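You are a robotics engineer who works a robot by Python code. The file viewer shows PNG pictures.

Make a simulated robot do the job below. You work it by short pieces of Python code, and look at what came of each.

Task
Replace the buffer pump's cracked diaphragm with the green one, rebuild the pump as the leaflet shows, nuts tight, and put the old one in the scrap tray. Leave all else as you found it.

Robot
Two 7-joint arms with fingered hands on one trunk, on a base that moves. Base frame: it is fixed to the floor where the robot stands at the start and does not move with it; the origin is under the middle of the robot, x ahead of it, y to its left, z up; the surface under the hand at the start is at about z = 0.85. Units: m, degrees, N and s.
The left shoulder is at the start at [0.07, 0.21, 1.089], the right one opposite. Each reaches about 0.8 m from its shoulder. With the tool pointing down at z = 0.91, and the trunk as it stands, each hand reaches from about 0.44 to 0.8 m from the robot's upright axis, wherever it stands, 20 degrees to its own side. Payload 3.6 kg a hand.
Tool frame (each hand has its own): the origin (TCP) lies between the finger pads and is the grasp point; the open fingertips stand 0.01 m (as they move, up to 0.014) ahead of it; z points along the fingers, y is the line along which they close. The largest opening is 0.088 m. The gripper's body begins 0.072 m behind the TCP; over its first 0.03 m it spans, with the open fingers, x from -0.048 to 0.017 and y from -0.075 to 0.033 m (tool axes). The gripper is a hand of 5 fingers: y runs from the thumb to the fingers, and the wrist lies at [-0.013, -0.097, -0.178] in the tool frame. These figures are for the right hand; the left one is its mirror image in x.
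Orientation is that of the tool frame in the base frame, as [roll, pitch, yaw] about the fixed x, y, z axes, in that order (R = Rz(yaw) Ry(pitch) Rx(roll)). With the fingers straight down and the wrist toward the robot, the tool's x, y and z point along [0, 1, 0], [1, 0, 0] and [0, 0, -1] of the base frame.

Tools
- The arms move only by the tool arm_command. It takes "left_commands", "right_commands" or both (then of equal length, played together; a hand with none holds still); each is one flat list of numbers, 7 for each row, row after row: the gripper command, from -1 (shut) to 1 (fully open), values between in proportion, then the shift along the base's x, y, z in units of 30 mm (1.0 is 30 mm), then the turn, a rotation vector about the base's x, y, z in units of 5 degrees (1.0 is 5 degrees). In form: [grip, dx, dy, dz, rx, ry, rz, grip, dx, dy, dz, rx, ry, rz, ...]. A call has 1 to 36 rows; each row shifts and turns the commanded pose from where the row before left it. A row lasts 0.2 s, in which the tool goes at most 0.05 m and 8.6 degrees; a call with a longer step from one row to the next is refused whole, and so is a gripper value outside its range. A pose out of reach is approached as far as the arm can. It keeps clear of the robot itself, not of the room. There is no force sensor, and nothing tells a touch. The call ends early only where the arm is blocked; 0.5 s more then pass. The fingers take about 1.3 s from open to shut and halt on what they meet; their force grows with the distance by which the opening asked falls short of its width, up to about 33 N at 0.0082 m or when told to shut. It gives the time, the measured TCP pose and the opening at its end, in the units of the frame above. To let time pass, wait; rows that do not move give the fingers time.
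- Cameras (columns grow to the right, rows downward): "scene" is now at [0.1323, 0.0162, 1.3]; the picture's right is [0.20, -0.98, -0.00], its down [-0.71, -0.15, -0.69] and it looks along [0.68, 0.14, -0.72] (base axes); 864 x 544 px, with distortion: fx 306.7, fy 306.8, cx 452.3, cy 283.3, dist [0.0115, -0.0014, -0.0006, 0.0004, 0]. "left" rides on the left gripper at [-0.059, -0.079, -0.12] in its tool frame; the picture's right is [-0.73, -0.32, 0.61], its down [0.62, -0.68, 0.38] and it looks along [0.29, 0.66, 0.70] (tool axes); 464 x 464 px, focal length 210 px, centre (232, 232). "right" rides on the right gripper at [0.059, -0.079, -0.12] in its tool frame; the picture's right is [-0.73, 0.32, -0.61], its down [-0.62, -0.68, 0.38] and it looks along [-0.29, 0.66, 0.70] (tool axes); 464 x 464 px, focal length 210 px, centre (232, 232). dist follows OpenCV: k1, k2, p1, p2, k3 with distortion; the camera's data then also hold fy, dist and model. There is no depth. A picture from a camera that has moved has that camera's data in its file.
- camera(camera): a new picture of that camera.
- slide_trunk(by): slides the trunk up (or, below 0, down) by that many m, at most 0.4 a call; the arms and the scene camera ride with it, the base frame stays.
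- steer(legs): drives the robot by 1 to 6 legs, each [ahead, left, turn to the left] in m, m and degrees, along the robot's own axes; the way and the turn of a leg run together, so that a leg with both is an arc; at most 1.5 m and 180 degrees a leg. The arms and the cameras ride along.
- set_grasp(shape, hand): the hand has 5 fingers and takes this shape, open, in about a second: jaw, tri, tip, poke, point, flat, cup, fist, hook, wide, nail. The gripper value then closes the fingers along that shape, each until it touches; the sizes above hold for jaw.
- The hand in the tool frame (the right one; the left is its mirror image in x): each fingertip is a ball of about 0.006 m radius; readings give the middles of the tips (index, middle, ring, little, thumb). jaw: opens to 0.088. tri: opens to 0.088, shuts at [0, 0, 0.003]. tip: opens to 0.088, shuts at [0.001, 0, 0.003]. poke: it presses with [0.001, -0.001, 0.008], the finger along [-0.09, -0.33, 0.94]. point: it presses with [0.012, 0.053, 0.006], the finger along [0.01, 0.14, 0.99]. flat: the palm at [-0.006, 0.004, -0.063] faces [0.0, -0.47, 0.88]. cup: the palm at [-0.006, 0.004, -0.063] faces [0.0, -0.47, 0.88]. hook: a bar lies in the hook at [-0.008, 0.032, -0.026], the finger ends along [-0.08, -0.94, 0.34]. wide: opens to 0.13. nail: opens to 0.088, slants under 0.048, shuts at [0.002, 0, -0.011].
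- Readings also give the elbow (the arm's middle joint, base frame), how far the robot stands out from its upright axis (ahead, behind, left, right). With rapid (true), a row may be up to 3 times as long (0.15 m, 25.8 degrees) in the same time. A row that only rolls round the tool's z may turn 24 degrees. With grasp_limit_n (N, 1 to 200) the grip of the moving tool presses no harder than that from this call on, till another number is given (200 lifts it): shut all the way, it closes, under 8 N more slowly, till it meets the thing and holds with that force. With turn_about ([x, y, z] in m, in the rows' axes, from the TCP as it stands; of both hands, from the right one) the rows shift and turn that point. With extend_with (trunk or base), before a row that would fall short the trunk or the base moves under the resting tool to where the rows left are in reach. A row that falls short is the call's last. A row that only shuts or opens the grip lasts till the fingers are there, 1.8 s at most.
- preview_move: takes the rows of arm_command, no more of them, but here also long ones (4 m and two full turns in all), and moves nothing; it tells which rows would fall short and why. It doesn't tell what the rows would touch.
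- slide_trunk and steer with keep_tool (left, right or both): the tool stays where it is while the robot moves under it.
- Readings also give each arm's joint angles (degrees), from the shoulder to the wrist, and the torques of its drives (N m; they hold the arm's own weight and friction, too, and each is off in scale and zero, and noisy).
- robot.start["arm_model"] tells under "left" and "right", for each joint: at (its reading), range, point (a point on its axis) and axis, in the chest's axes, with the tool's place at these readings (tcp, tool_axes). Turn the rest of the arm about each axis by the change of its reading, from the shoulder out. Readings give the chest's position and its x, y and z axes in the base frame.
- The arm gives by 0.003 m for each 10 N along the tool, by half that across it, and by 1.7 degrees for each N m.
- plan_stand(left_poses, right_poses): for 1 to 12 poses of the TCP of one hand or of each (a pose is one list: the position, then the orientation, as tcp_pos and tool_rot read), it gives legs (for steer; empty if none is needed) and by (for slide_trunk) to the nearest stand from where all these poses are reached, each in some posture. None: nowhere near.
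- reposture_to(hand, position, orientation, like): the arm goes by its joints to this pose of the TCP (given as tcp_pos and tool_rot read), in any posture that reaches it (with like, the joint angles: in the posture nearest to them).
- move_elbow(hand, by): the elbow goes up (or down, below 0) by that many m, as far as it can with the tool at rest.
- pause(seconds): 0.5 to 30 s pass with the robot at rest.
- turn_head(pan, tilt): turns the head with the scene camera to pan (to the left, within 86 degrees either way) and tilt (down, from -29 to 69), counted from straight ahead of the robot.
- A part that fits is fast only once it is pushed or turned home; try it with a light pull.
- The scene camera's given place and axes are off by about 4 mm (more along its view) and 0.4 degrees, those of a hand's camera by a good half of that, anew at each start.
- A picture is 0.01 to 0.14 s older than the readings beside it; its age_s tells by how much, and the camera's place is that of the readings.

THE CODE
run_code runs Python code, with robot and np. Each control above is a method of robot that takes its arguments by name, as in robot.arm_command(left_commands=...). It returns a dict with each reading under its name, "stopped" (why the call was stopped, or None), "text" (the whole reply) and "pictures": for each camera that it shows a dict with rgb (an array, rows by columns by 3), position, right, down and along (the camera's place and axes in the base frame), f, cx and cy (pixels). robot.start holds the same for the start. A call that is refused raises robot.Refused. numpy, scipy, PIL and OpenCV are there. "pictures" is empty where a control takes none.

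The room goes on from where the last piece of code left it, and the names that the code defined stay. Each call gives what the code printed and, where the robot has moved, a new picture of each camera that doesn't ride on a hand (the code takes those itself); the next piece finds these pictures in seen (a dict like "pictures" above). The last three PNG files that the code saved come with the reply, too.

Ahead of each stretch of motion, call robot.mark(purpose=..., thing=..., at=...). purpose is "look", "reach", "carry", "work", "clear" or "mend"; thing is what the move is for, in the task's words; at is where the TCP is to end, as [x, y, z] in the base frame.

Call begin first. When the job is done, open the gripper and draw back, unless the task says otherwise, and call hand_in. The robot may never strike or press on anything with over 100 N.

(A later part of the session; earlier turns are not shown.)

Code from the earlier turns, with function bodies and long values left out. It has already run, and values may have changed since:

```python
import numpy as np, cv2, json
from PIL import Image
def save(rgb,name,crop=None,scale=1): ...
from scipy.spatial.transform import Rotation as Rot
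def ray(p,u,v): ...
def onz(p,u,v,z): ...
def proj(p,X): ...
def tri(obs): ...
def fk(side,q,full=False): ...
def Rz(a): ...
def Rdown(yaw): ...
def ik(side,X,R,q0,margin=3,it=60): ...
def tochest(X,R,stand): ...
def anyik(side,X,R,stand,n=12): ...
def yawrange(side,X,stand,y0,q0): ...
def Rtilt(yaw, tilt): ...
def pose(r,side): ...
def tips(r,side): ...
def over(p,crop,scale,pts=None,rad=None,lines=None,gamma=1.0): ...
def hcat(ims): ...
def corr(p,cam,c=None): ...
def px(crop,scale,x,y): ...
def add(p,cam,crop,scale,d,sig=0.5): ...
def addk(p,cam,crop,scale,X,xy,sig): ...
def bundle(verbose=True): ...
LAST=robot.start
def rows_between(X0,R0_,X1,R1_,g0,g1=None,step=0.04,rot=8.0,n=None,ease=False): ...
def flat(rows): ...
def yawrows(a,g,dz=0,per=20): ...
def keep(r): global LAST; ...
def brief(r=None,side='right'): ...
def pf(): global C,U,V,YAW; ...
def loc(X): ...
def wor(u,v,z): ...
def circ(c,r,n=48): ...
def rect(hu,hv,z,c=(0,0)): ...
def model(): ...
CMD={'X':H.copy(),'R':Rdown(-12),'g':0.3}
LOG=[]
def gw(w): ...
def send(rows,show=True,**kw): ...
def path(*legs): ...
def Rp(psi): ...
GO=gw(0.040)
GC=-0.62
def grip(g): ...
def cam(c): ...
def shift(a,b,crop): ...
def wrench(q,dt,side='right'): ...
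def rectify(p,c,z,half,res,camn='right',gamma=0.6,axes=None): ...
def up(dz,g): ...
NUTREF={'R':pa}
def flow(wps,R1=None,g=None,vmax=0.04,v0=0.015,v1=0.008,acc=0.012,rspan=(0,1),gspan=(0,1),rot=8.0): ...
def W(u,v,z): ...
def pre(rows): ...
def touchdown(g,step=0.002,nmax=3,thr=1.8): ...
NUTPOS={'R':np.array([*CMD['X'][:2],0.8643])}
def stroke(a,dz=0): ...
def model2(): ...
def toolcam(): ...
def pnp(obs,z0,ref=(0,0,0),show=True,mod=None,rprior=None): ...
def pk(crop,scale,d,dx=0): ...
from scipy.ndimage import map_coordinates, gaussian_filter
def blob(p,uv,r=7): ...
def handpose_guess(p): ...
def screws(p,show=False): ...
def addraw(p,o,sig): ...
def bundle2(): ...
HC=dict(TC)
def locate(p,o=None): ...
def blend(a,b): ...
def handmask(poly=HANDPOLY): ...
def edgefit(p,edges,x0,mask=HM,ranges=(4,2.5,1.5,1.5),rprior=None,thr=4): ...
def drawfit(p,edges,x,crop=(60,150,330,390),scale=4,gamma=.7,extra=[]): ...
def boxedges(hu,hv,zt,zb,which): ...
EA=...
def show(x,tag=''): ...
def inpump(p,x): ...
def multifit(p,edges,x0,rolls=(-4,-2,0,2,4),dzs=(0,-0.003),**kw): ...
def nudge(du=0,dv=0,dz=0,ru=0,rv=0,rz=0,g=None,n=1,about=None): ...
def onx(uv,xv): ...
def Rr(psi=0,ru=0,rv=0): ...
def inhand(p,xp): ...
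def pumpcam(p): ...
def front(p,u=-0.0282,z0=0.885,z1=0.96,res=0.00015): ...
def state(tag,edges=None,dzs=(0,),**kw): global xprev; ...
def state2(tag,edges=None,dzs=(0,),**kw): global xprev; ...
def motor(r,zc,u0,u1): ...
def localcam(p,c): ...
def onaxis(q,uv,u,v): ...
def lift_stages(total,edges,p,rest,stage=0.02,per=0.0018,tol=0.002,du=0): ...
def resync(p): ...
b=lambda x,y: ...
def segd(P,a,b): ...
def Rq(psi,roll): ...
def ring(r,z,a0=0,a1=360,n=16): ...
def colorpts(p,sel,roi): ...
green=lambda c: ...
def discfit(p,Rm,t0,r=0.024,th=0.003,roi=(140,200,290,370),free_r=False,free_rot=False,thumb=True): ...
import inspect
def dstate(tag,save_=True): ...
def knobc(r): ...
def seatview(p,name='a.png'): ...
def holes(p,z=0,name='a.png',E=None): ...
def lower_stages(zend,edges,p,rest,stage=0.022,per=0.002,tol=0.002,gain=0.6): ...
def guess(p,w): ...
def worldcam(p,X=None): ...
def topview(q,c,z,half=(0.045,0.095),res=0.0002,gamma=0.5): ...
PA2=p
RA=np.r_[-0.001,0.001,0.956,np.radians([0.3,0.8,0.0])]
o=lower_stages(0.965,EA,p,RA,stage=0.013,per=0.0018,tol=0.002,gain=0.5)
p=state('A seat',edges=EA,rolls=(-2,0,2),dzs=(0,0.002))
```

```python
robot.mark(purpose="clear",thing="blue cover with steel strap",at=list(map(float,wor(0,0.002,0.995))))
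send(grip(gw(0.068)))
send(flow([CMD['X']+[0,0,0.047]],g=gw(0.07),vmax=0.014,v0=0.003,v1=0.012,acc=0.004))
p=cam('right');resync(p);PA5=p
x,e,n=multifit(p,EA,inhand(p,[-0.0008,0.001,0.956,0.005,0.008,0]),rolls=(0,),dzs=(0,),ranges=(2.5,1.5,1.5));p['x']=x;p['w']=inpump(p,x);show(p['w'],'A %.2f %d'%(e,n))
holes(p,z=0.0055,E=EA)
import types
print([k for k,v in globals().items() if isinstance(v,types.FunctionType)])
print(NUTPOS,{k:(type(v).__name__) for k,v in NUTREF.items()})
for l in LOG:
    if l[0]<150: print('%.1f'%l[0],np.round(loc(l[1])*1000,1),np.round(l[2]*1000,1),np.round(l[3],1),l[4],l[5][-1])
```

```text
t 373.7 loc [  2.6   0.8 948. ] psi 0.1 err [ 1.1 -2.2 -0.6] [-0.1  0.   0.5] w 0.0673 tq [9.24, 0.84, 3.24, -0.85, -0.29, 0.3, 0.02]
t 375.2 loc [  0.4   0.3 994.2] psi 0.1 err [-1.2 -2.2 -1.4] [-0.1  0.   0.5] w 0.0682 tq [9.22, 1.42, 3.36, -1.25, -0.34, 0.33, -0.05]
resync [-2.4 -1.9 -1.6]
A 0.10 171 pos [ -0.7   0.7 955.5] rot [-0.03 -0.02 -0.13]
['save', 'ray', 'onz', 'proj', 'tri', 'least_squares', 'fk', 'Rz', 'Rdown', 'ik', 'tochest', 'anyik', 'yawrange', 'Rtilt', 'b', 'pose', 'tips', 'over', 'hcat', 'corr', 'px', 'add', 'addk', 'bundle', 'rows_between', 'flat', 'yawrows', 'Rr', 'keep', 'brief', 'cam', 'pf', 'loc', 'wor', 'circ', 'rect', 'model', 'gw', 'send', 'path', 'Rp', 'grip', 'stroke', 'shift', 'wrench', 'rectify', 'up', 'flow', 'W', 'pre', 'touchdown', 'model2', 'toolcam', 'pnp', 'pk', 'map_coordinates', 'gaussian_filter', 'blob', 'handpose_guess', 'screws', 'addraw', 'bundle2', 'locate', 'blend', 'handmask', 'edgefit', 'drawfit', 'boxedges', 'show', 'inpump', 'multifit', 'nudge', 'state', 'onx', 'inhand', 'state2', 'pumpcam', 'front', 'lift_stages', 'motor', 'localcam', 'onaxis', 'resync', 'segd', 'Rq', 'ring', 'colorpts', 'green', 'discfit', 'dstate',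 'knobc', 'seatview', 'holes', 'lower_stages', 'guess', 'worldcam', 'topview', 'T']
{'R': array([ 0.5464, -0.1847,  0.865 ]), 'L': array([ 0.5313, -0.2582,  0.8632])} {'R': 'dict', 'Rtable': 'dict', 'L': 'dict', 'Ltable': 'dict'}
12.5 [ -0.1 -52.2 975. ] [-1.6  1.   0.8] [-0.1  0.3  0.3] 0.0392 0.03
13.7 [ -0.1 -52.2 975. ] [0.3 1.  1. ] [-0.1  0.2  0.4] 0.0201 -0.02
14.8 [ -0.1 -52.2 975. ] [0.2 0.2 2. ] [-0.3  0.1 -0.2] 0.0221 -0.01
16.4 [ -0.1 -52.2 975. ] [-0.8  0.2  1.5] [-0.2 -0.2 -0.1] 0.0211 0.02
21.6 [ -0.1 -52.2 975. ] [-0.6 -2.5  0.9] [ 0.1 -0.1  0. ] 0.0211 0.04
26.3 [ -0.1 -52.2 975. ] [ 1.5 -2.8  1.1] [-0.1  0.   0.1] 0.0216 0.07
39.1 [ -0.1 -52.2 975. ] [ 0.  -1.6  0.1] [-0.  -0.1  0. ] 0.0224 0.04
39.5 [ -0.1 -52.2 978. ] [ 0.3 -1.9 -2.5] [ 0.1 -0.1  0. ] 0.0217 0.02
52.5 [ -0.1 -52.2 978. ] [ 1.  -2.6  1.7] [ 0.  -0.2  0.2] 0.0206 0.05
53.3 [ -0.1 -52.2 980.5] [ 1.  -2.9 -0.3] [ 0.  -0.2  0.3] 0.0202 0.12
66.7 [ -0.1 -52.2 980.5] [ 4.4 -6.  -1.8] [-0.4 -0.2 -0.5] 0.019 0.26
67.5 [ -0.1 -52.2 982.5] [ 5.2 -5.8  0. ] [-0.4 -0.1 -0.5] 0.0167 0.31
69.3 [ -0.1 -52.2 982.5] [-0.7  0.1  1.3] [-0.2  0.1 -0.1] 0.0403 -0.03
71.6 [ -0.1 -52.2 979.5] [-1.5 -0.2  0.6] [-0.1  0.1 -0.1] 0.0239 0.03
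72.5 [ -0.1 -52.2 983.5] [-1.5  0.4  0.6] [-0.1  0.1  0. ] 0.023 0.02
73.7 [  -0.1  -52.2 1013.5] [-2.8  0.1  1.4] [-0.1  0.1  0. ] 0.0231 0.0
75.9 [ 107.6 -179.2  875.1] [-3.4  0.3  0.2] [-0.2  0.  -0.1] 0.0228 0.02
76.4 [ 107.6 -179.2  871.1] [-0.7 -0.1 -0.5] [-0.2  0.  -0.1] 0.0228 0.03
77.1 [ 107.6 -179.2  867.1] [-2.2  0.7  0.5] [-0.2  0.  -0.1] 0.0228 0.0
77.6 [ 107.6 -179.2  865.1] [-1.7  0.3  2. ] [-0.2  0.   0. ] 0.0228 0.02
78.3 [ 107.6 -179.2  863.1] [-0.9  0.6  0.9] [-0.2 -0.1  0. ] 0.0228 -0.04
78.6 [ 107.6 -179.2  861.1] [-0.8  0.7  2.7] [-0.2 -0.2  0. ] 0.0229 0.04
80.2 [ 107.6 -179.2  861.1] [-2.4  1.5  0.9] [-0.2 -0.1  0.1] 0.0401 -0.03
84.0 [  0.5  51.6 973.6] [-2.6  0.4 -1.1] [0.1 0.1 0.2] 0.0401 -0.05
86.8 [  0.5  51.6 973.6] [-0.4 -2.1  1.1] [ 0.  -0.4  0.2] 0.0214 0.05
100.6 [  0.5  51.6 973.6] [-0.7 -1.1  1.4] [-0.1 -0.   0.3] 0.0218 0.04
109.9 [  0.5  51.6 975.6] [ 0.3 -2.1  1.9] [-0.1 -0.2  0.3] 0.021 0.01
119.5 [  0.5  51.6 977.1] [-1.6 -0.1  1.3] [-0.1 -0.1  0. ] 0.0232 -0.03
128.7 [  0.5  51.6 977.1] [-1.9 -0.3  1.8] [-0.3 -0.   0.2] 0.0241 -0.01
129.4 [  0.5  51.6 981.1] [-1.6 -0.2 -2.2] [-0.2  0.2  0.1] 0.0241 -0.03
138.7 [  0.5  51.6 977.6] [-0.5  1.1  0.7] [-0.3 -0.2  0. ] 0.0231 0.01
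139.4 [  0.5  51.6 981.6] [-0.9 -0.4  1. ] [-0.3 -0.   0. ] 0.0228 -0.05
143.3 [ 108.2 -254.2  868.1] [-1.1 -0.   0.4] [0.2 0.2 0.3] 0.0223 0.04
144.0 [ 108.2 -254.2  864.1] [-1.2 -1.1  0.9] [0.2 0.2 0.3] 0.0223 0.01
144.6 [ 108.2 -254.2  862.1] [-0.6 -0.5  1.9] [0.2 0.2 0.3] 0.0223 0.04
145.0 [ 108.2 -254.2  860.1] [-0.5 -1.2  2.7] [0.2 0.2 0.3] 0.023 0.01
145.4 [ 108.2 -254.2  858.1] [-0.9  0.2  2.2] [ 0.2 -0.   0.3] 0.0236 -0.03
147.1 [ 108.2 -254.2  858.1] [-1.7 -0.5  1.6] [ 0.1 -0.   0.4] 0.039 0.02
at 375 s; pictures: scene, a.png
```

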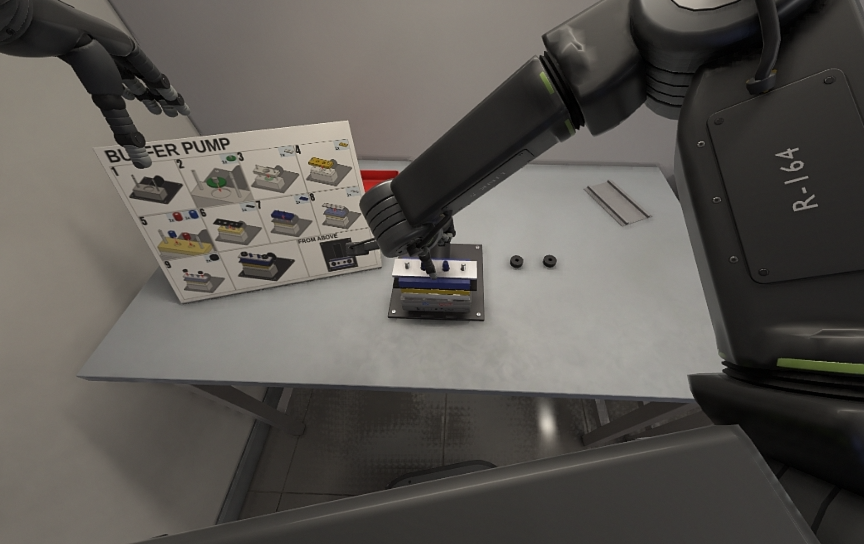

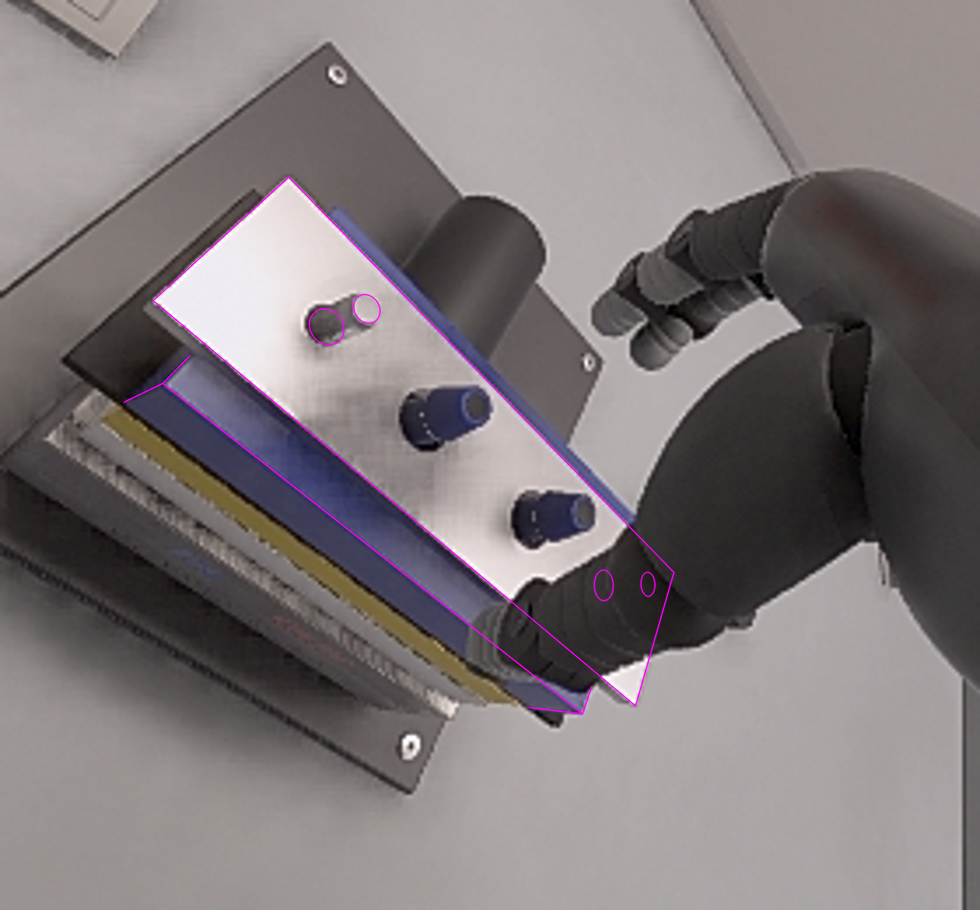

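```python
ims=[]
for k in NUTREF:
    pp=NUTREF[k];print(k,list(pp.keys()))
    r=pp.get('r')
    if r: print(r['time'],np.round(loc(r['right_tcp_pos'])*1000,1),r['right_tool_rot'],r['right_grip_width'],[r['right_fingertips'][i] for i in (0,1,4)])
    q=dict(HC);q['rgb']=pp['rgb'];ims.append(over(q,(160,200,290,330),4,gamma=0.6))
Image.fromarray(np.vstack([np.hstack(ims[:2]),np.hstack(ims[2:])])).save('a.png')
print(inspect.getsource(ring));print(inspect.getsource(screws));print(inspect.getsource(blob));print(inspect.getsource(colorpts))
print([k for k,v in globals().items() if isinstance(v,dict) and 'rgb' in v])
q=worldcam(PA2);im,T=topview(q,(0.105,-0.18),0.865,half=(0.03,0.03),res=0.0001,gamma=0.5);cv2.circle(im,T(0,0),135,(255,0,255),1);Image.fromarray(im).save('b.png')
```

```text
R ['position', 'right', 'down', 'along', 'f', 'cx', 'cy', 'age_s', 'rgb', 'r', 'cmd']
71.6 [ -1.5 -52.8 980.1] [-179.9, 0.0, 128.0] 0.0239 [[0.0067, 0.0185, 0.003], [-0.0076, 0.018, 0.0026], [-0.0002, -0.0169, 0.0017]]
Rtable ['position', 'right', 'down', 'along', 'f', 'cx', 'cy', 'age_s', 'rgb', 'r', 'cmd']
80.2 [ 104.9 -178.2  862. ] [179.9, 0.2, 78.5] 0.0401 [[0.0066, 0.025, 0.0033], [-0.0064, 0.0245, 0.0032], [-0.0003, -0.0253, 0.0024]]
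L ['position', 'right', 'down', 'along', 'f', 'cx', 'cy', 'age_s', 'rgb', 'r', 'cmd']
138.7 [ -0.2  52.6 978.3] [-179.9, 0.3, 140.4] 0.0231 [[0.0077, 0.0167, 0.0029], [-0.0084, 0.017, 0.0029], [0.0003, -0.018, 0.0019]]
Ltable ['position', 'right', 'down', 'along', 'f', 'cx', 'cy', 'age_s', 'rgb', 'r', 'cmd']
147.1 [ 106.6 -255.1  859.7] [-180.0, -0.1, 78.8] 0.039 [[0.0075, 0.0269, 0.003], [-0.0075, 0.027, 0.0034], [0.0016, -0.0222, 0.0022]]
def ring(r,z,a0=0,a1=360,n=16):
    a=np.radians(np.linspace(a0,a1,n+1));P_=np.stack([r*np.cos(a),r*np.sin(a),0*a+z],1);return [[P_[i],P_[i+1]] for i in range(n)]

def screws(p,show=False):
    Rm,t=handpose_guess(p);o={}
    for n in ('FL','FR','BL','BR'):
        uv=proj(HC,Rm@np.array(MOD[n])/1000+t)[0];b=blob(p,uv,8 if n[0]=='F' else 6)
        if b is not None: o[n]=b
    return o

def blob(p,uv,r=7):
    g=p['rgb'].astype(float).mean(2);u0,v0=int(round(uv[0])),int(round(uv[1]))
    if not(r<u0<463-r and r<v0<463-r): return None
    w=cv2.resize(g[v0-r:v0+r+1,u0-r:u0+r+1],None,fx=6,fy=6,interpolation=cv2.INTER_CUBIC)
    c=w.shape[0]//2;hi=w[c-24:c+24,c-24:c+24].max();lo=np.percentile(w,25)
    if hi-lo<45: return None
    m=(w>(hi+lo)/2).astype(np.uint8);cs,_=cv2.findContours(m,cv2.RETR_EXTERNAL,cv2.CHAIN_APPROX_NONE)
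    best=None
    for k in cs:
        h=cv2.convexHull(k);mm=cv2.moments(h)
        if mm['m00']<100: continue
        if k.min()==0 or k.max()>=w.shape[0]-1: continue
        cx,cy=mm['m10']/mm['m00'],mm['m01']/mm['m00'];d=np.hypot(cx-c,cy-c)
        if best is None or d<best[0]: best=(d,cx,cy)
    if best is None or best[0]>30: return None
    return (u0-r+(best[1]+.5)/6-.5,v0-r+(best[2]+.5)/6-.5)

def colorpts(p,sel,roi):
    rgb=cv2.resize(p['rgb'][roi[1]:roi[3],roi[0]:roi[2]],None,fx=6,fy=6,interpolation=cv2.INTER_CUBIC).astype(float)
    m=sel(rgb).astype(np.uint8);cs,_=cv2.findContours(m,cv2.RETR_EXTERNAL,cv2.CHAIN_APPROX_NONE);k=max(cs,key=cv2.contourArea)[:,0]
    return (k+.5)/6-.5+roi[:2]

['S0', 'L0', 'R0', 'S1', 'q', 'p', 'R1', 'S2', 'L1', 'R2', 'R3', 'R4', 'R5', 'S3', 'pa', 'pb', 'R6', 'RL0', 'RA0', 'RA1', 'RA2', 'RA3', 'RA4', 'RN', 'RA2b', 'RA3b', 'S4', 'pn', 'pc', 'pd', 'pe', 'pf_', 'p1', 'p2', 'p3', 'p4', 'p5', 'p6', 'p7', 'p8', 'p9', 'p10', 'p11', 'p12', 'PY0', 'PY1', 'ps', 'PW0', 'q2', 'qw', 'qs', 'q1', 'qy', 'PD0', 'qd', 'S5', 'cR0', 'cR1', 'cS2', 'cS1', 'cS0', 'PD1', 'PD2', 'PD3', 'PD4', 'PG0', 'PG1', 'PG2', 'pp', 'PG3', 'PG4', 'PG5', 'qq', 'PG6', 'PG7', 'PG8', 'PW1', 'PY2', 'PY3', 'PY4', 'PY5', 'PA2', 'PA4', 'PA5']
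at 375 s; pictures: a.png, b.png
```

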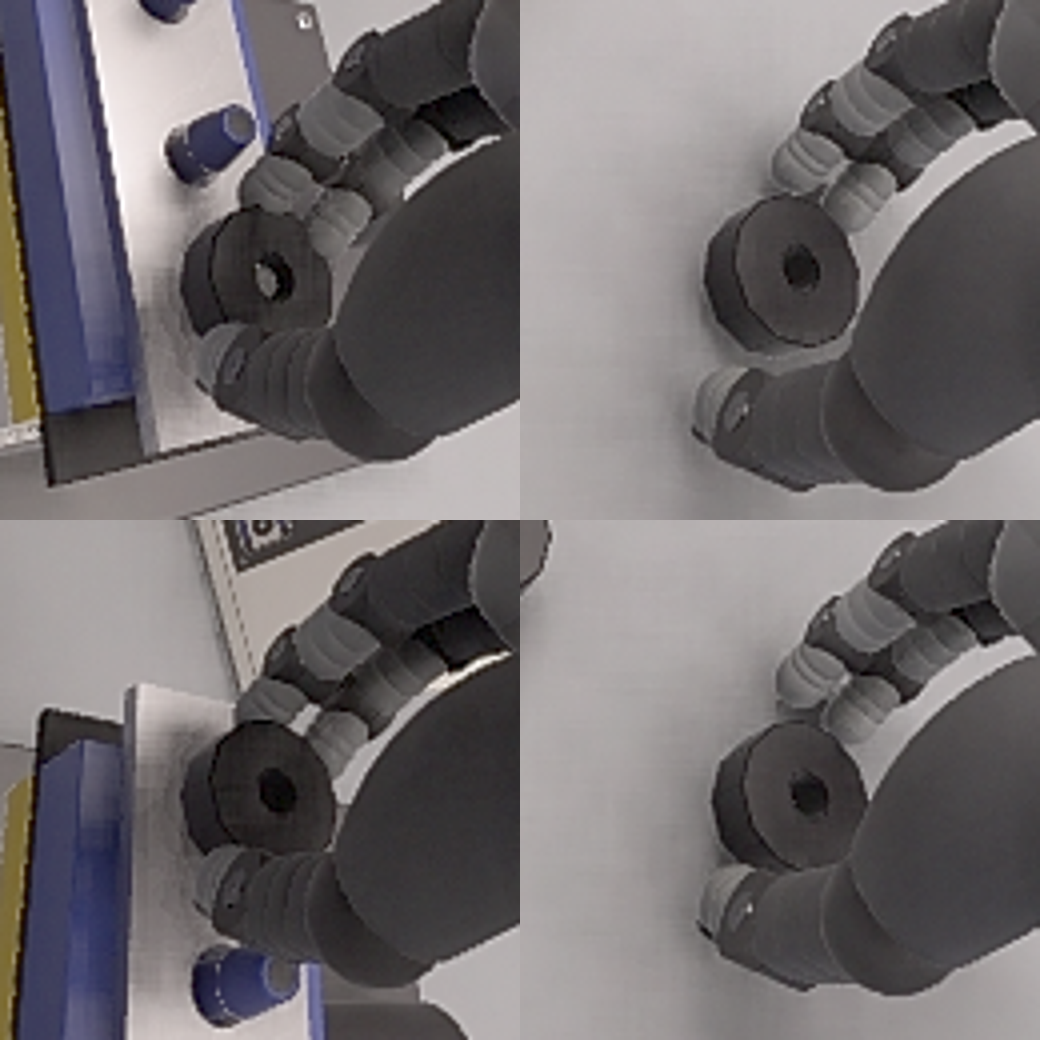

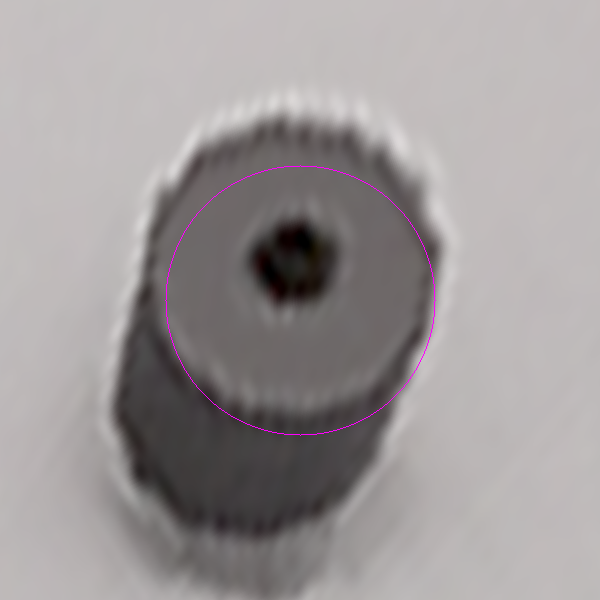

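```python
robot.mark(purpose="reach",thing="right nut",at=list(map(float,wor(0.108,-0.179,0.8635))))
rows=flow([wor(0.012,-0.03,1.008),wor(0.06,-0.115,1.0),wor(0.1,-0.17,0.945),wor(0.108,-0.179,0.888)],R1=Rp(0),g=gw(0.046),vmax=0.035,v0=0.012,v1=0.006,acc=0.008,rspan=(0.1,0.9))
send(pre(rows))
def nuthole(p,uv,r=7):
    g=p['rgb'].astype(float).mean(2);u0,v0=int(round(uv[0])),int(round(uv[1]))
    w=cv2.resize(g[v0-r:v0+r+1,u0-r:u0+r+1],None,fx=8,fy=8,interpolation=cv2.INTER_CUBIC);w=gaussian_filter(w,3)
    c=w.shape[0]//2;lo=w[c-28:c+28,c-28:c+28].min();hi=np.percentile(w,60)
    m=(w<(hi+lo)/2).astype(np.uint8);cs,_=cv2.findContours(m,cv2.RETR_EXTERNAL,cv2.CHAIN_APPROX_NONE);best=None
    for k in cs:
        mm=cv2.moments(cv2.convexHull(k))
        if mm['m00']<300: continue
        cx,cy=mm['m10']/mm['m00'],mm['m01']/mm['m00'];d=np.hypot(cx-c,cy-c)
        if best is None or d<best[0]: best=(d,cx,cy)
    return np.array([u0-r+(best[1]+.5)/8-.5,v0-r+(best[2]+.5)/8-.5])
def nutlines(c,r=0.015,h=0.016): return [circ(c,r),circ(c,0.0042),circ(np.array(c)-[0,0,h],r)]
def onplane(q,uv,z):
    o,d=ray(q,*uv);return o+d*(z-o[2])/d[2]
p=cam('right');q=worldcam(p);uv=nuthole(p,proj(q,np.array([[0.108,-0.179,0.866]]))[0]);c=onplane(q,uv,0.866);print(uv,c*1000)
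Image.fromarray(over(q,(int(uv[0])-50,int(uv[1])-50,int(uv[0])+50,int(uv[1])+50),9,lines=nutlines(c),gamma=0.6)).save('a.png');PN0=p
```

```text
t 378.6 loc [ 112.5 -177.8  889.3] psi 0.1 err [4.6 0.2 1.3] [0.  0.  0.1] w 0.0454 tq [8.15, -0.97, 4.0, -0.01, -0.42, 0.06, -0.01]
[207.0534 280.5375] [ 104.0428 -178.3577  866.    ]
at 379 s; pictures: scene, a.png
```

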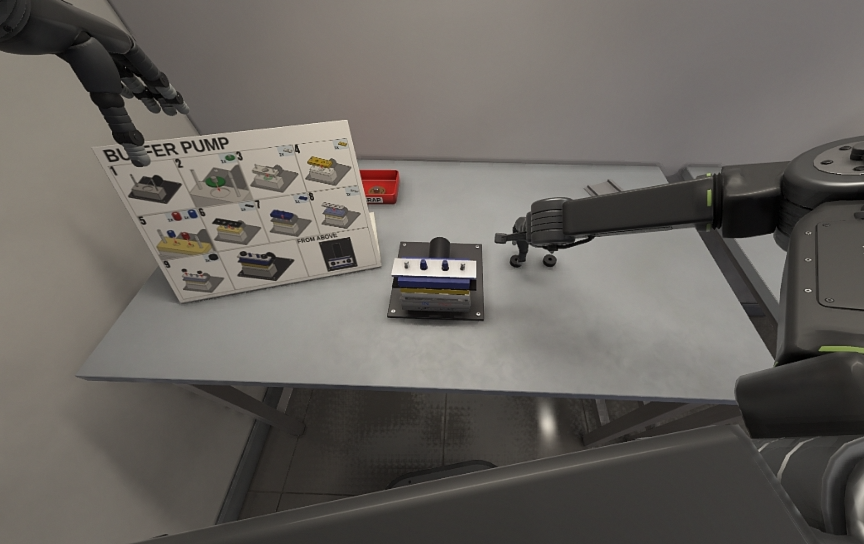

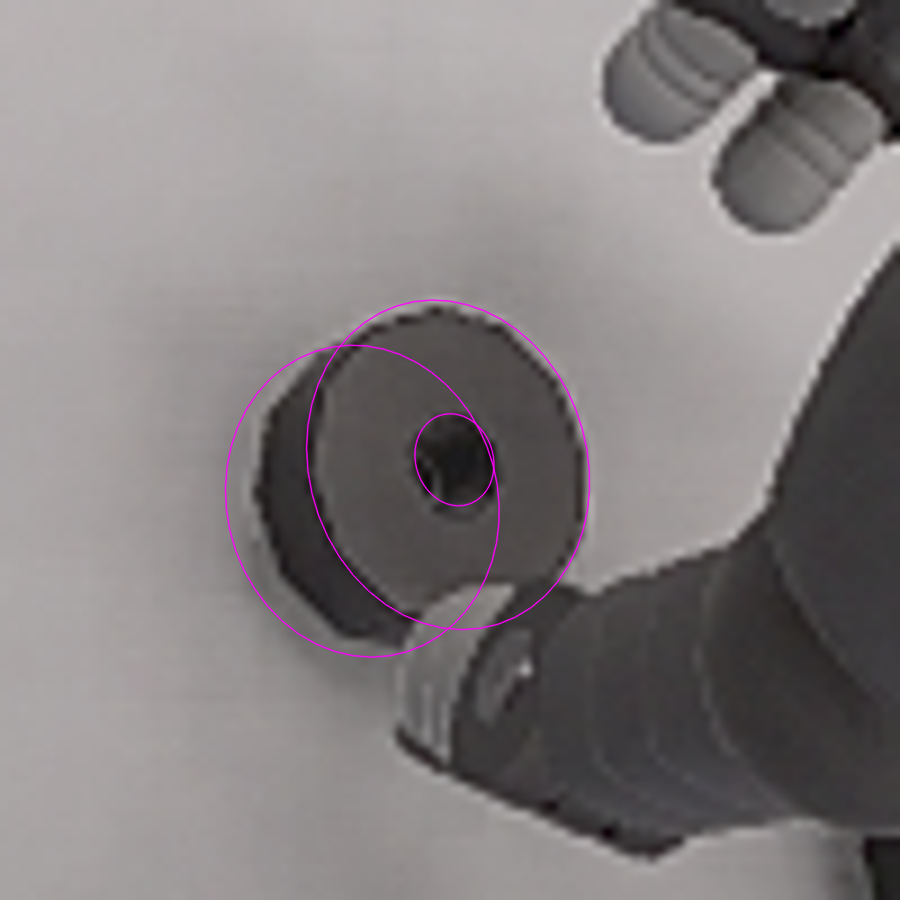

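```python
send(flow([wor(0.1042,-0.1787,0.876),wor(0.104,-0.1787,0.8625)],g=GO,vmax=0.012,v0=0.006,v1=0.003,acc=0.003,gspan=(0.3,1)))
def nutstate(tag,zt=0.003,name='a.png',ref=None):
    p=cam('right');uv=nuthole(p,(229.5,267.5));c=onplane(HC,uv,zt);k,_=knobc(p['r'])
    print(tag,'uv',np.round(uv,1),'hand',np.round(c*1000,1),'tips->',np.round(k,1),[LAST['right_fingertips'][i] for i in (0,1,4)])
    q=dict(HC);q['rgb']=p['rgb'];im=over(q,(160,200,290,330),6,lines=nutlines(c,0.0143,0.011),gamma=0.55);p['c']=c;p['uv']=uv
    if name: Image.fromarray(im).save(name)
    return p
p=nutstate('open')
for k in NUTREF:
    try: print(k,nuthole(NUTREF[k],(229.5,267.5)),knobc(NUTREF[k]['r']))
    except Exception as ex: print(k,ex)
```

```text
t 379.8 loc [ 108.2 -177.   864.2] psi 0.1 err [4.5 0.8 1.7] [0.  0.  0.1] w 0.0386 tq [8.43, -0.89, 4.19, 0.3, -0.51, 0.06, 0.04]
open uv [228.4 270.9] hand [-0.6 -1.4  3. ] tips-> [ 0.4 -0.7 25.4] [[0.0072, 0.0245, 0.0045], [-0.0077, 0.0248, 0.0024], [-0.0003, -0.026, 0.0029]]
R [228.7986 268.6179] (array([ 1.9278,  0.1207, 17.8305]), np.float64(-2.433333333333333))
Rtable [229.9117 266.441 ] (array([ 0.6478,  1.027 , 24.9817]), np.float64(-2.966666666666667))
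L [228.9661 267.5646] (array([ 0.8713, -0.6477, 17.8951]), np.float64(-2.5666666666666664))
Ltable [232.0659 268.2994] (array([ 3.4286, -0.1568, 24.6887]), np.float64(-2.866666666666667))
at 380 s; pictures: scene, a.png
```

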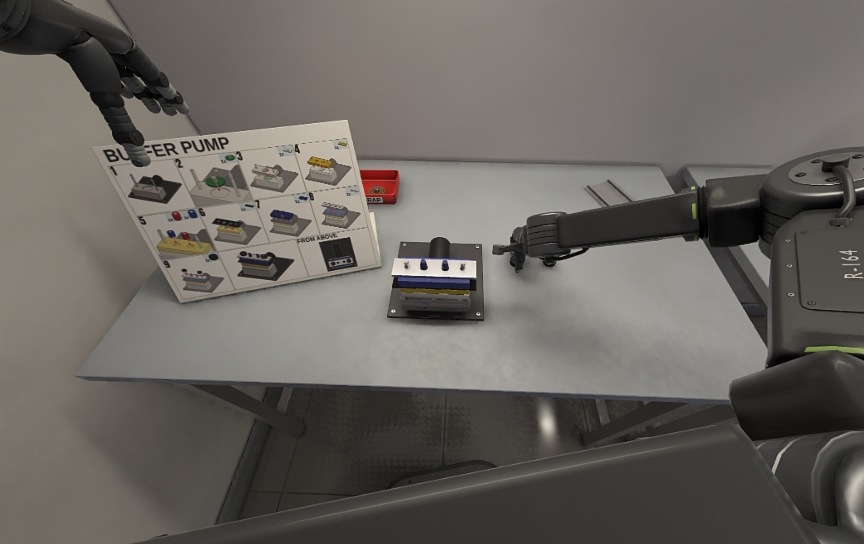

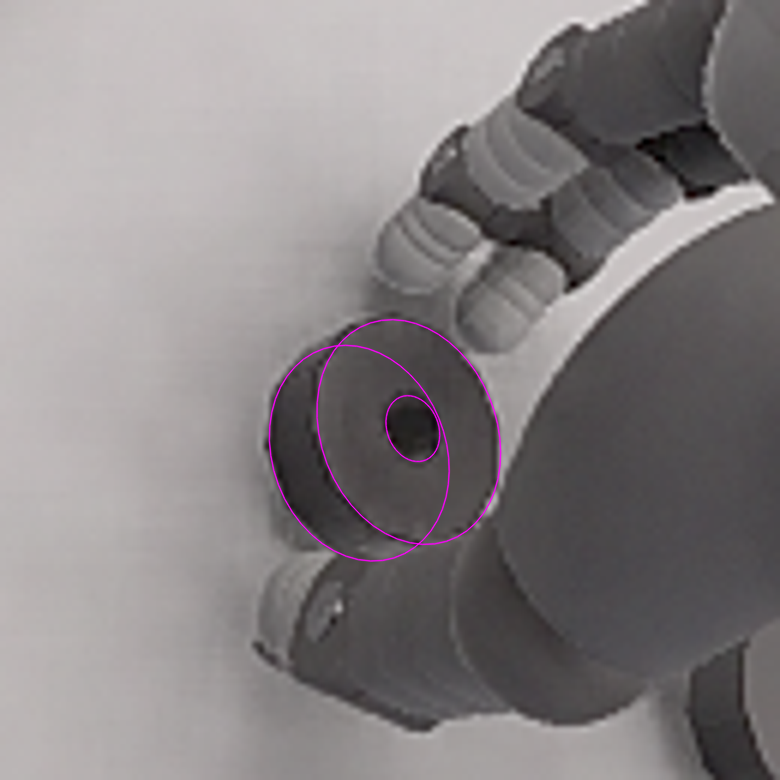

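```python
send(nudge(du=-0.0004,dv=-0.0016,dz=-0.0013)+grip(GC)*2,grasp_limit_n=12)
p=nutstate('shut',name=None)
robot.mark(purpose="carry",thing="right nut",at=list(map(float,wor(0,-0.052,0.979))))
send(flow([CMD['X']+[0,0,0.025]],vmax=0.012,v0=0.003,v1=0.01,acc=0.003))
p=nutstate('lifted');PN1=p
```

```text
t 381.4 loc [ 107.3 -180.7  862.7] psi 0.1 err [ 3.6 -1.1  1.5] [0.  0.  0.1] w 0.0236 tq [9.0, -0.59, 3.84, 0.47, -0.41, 0.05, -0.02]
shut uv [228.4 266. ] hand [3.  0.1 3. ] tips-> [ 1.3  2.9 17.8] [[0.0071, 0.0186, 0.0033], [-0.0078, 0.0155, 0.0026], [0.0004, -0.0173, 0.002]]
t 382.8 loc [ 106.3 -178.3  888. ] psi 0.1 err [3.1 1.4 1.8] [ 0.1 -0.   0.1] w 0.0228 tq [8.9, -0.46, 4.4, 0.27, -0.36, 0.1, 0.01]
lifted uv [228.1 266.3] hand [2.6 0.2 3. ] tips-> [ 1.3  2.9 17.8] [[0.0071, 0.0186, 0.0033], [-0.0078, 0.0155, 0.0026], [0.0004, -0.0173, 0.002]]
at 383 s; pictures: scene, a.png
```

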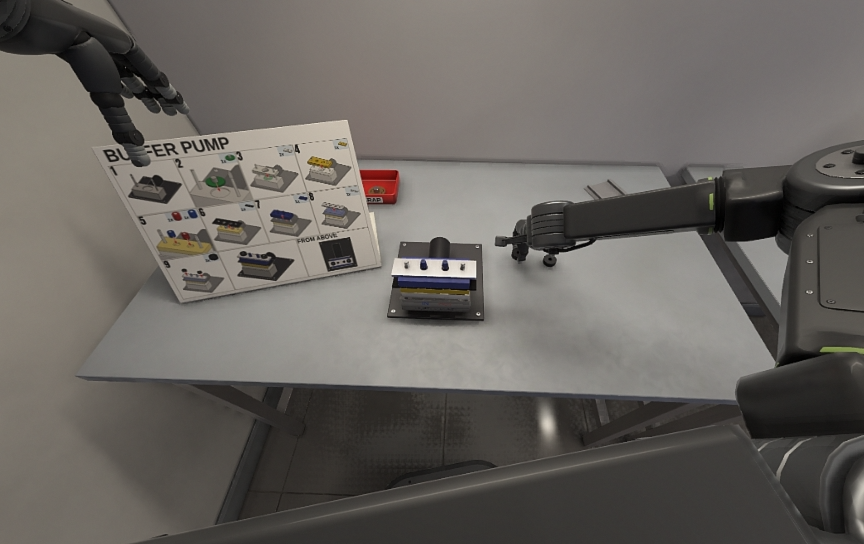

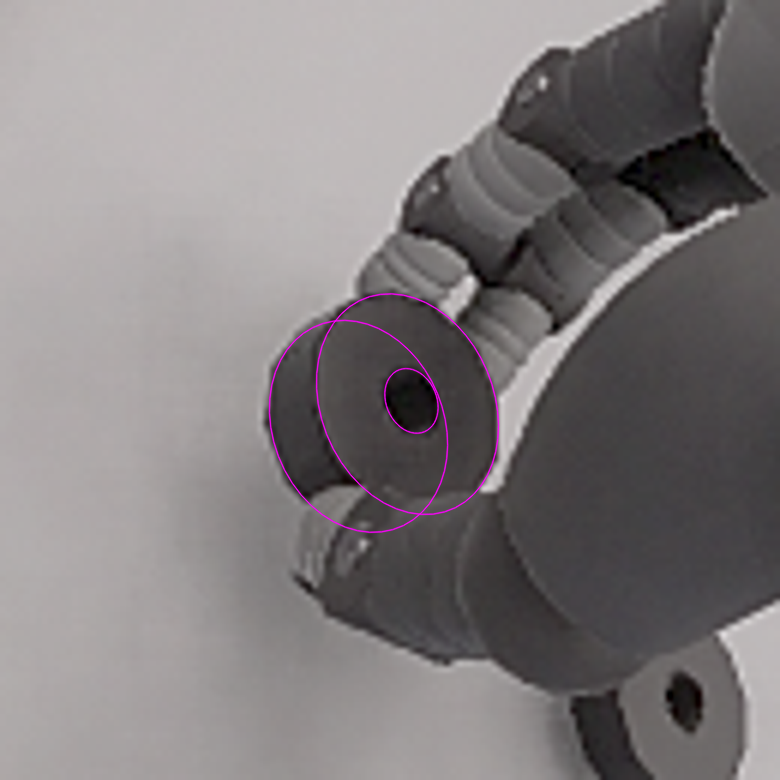

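```python
for k,v in (('R',-0.052),('L',0.052)):
    pp=NUTREF[k];h,Rh=locate(pp);print(k,np.round(h*1000,1),list(screws(pp)),np.round(onaxis(pumpcam(pp),nuthole(pp,(229.5,267.5)),0,v),1))
rows=flow([wor(0.098,-0.172,0.935),wor(0.06,-0.125,0.99),wor(0.015,-0.07,1.006),wor(-0.003,-0.055,1.003),wor(-0.003,-0.055,0.9955)],R1=Rp(50),vmax=0.03,v0=0.008,v1=0.004,acc=0.006,rspan=(0.15,0.9))
send(pre(rows))
def nutpump(tag,v,zt=0.0033,name='a.png',uv0=None):
    p=cam('right');h,Rh=locate(p);q=pumpcam(p)
    try: uv=nuthole(p,(229.5,267.5) if uv0 is None else uv0)
    except Exception: uv=np.array([229.5,267.5])
    c=h+Rh@onplane(HC,uv,zt);p['h']=h;p['c']=c;p['uv']=uv
    print(tag,'hand',np.round(h*1000,1),np.round(np.degrees(Rot.from_matrix(Rh).as_rotvec()),1),list(screws(p)),'uv',np.round(uv,1),'nut',np.round(c*1000,1),'onaxis',np.round(onaxis(q,uv,0,v),1))
    print('   ',[LAST['right_fingertips'][i] for i in (0,1,4)])
    im=over(q,(150,195,290,335),6,lines=[circ([0,v,0.9765],0.003),circ([0,v,0.961],0.004),circ([0,v,c[2]],0.0143)],gamma=0.55)
    if name: Image.fromarray(im).save(name)
    return p
p=nutpump('hover',-0.052)
```

```text
R [ -3.5 -52.6 981.1] ['FL', 'FR'] [ -0.  -51.8 981.8]
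L [ -1.8  51.1 978. ] ['FL', 'BR'] [ -0.3  52.6 981.2]
t 385.7 loc [ -2.2 -53.7 996.5] psi 50.0 err [1.  1.1 1. ] [-0.  0.  0.] w 0.0224 tq [7.63, -1.17, 4.24, 0.11, -0.37, -0.24, 0.01]
hover hand [ -3.3 -54.9 996.3] [-0.   0.1 50.1] ['FL', 'FR', 'BL'] uv [227.1 266.2] nut [ -3.  -52.7 999.6] onaxis [ -0.  -51.9 996. ]
    [[0.0077, 0.0167, 0.0034], [-0.0069, 0.0165, 0.0011], [0.0003, -0.0181, 0.0014]]
at 386 s; pictures: scene, a.png
```

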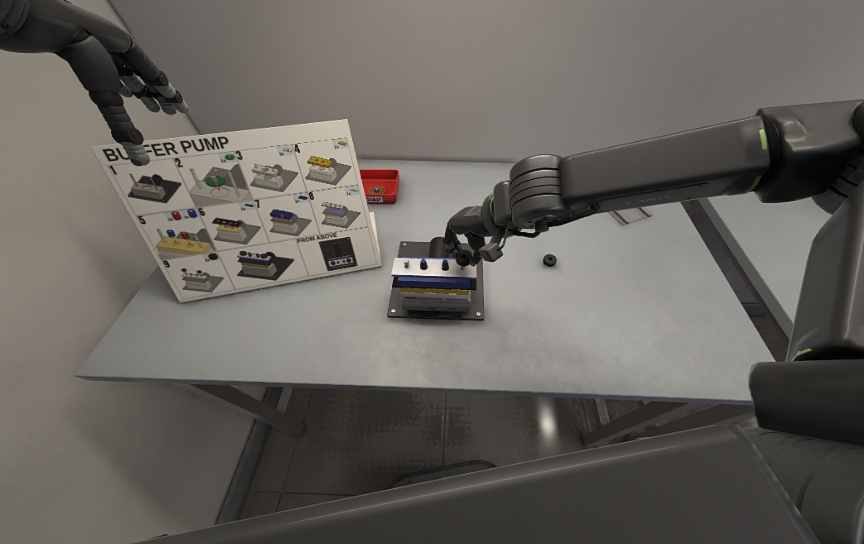

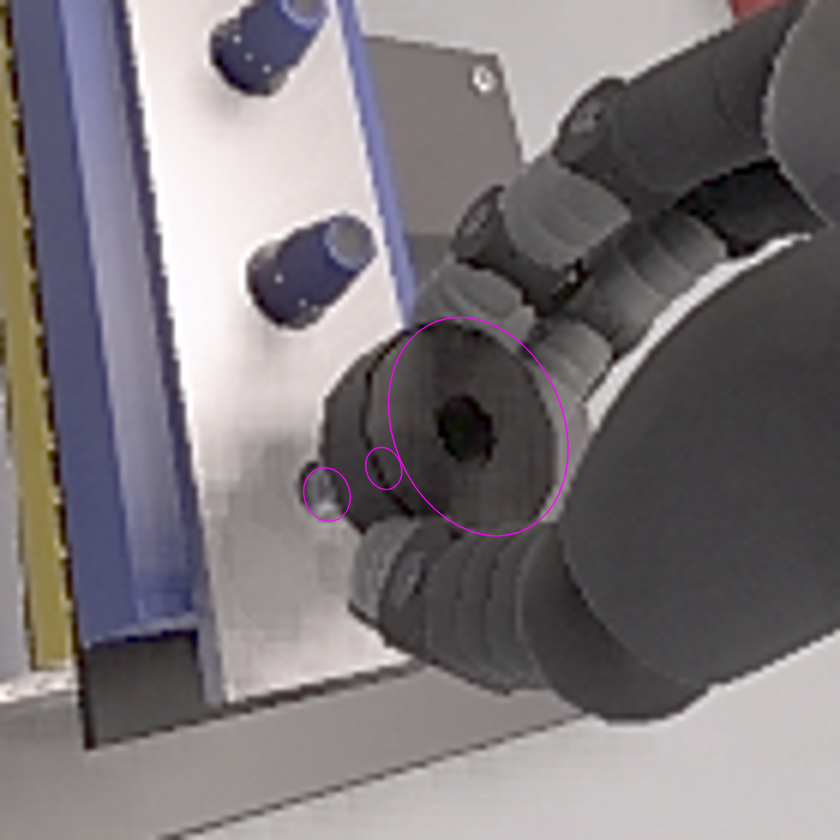

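```python
send(nudge(du=0.0027,dv=0.0006,dz=-0.003,n=2)+nudge(dz=-0.0015),show=False)
p=nutpump('aligned',-0.052,zt=0.003,name=None);tb=np.array(LOG[-1][5])
e=np.array([0,-0.052])-p['c'][:2];print('corr',e*1000)
e=np.clip(e,-0.0015,0.0015)
send(nudge(du=e[0],dv=e[1],dz=-0.001)+nudge(dz=-0.007,n=4))
p=nutpump('on tip',-0.052,zt=0.003)
print('dF',wrench(LAST['right_joint angles'],np.array(LOG[-1][5])-tb)[:3])
```

```text
aligned hand [  0.5 -54.3 992.5] [ 0.   0.1 50.1] ['FL', 'FR'] uv [227.2 266.2] nut [  1.1 -52.  995.5] onaxis [  0.1 -52.3 996.7]
    [[0.0077, 0.0167, 0.0034], [-0.0066, 0.0161, 0.0021], [0.0003, -0.0181, 0.0014]]
corr [-1.1447  0.0283]
t 388.2 loc [  2.3 -53.1 984.1] psi 50.0 err [4.  0.5 1.1] [-0.1  0.1  0. ] w 0.0207 tq [7.7, -1.87, 4.36, -0.29, -0.43, -0.31, 0.05]
on tip hand [ -0.6 -53.4 985.7] [-0.1  0.1 50.1] ['FL', 'FR'] uv [226.8 265.7] nut [ -0.3 -50.8 988.7] onaxis [ -0.3 -50.8 988.7]
    [[0.0084, 0.0173, 0.0038], [-0.0066, 0.0161, 0.0021], [0.0009, -0.017, 0.0019]]
dF [-1.3238 -1.0269  1.0964]
at 388 s; pictures: scene, a.png
```

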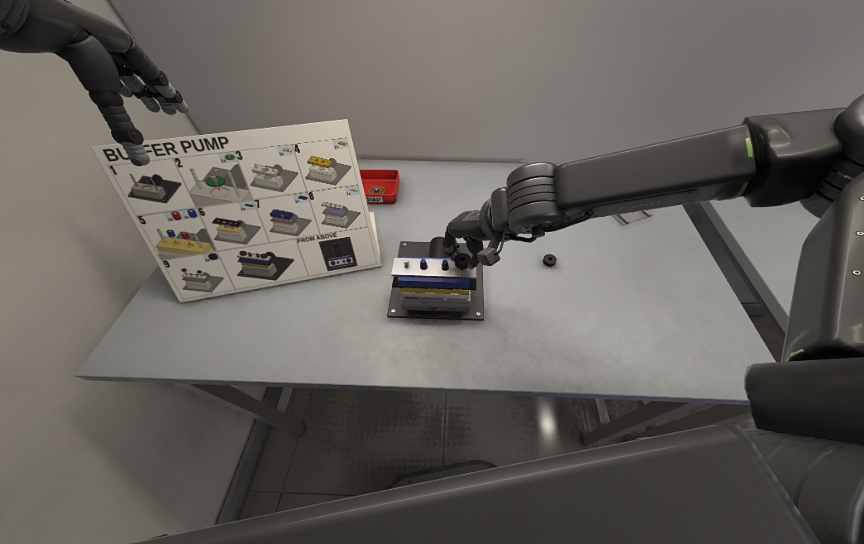

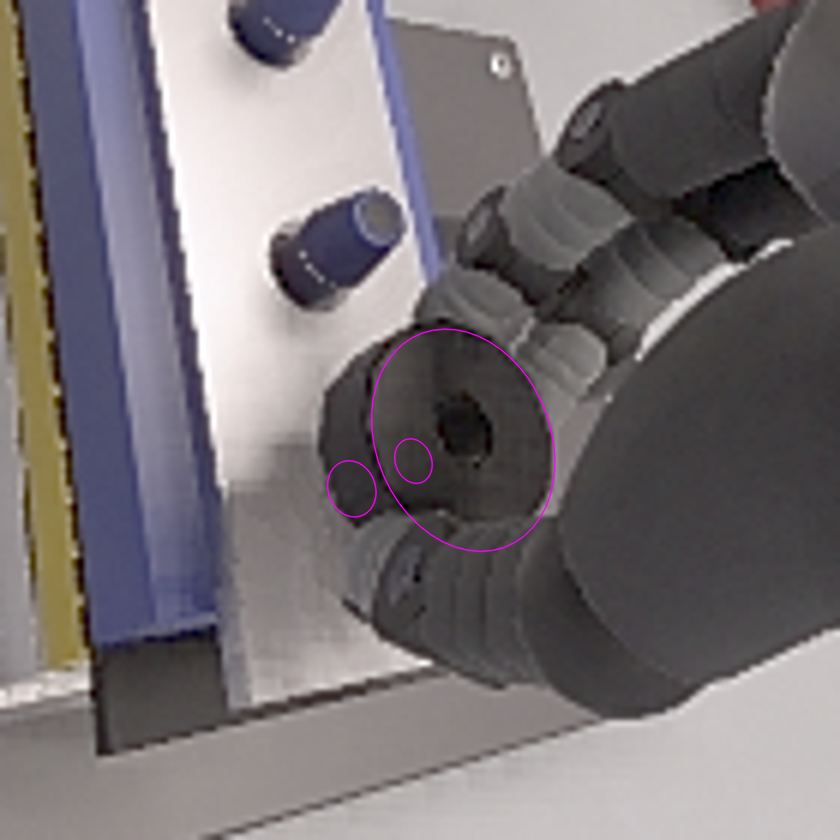

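```python
send(nudge(du=0.0002,dv=-0.001,dz=-0.0005)+nudge(dz=-0.004,n=3))
p=nutpump('in',-0.052,zt=0.003,name='b.png');w=wrench(LAST['right_joint angles'],np.array(LOG[-1][5])-tb)[:3];print('dF',w)
if w[2]<2.5:
    send(nudge(dz=-0.0032,n=2))
    p=nutpump('thread',-0.052,zt=0.003);print('dF',wrench(LAST['right_joint angles'],np.array(LOG[-1][5])-tb)[:3])
```

```text
t 389.4 loc [  1.4 -53.9 979.3] psi 50.0 err [2.9 0.9 0.8] [0.  0.1 0. ] w 0.0211 tq [8.04, -1.67, 4.32, -0.07, -0.56, -0.04, 0.01]
in hand [ -0.4 -54.3 980.5] [ 0.   0.2 50.1] ['FL', 'FR'] uv [227.4 266.1] nut [  0.4 -52.  983.5] onaxis [  0.  -52.1 984. ]
    [[0.0084, 0.0173, 0.0038], [-0.0066, 0.0161, 0.0021], [0.0007, -0.018, 0.0027]]
dF [-0.8385  0.3059  0.2042]
t 390.2 loc [  2.  -52.9 977.7] psi 50.0 err [3.7 1.7 2.4] [-0.  0.  0.] w 0.0211 tq [7.46, -1.43, 3.99, -0.28, -0.36, -0.06, 0.01]
thread hand [ -0.5 -53.9 977.6] [-0.   0.1 50.1] ['FL', 'FR', 'BL'] uv [227.5 266.1] nut [  0.4 -51.6 980.6] onaxis [ -0.1 -51.7 981.2]
    [[0.0084, 0.0173, 0.0038], [-0.0066, 0.0161, 0.0021], [0.0001, -0.0177, 0.002]]
dF [-0.5243  0.4441  1.029 ]
at 390 s; pictures: scene, b.png, a.png
```

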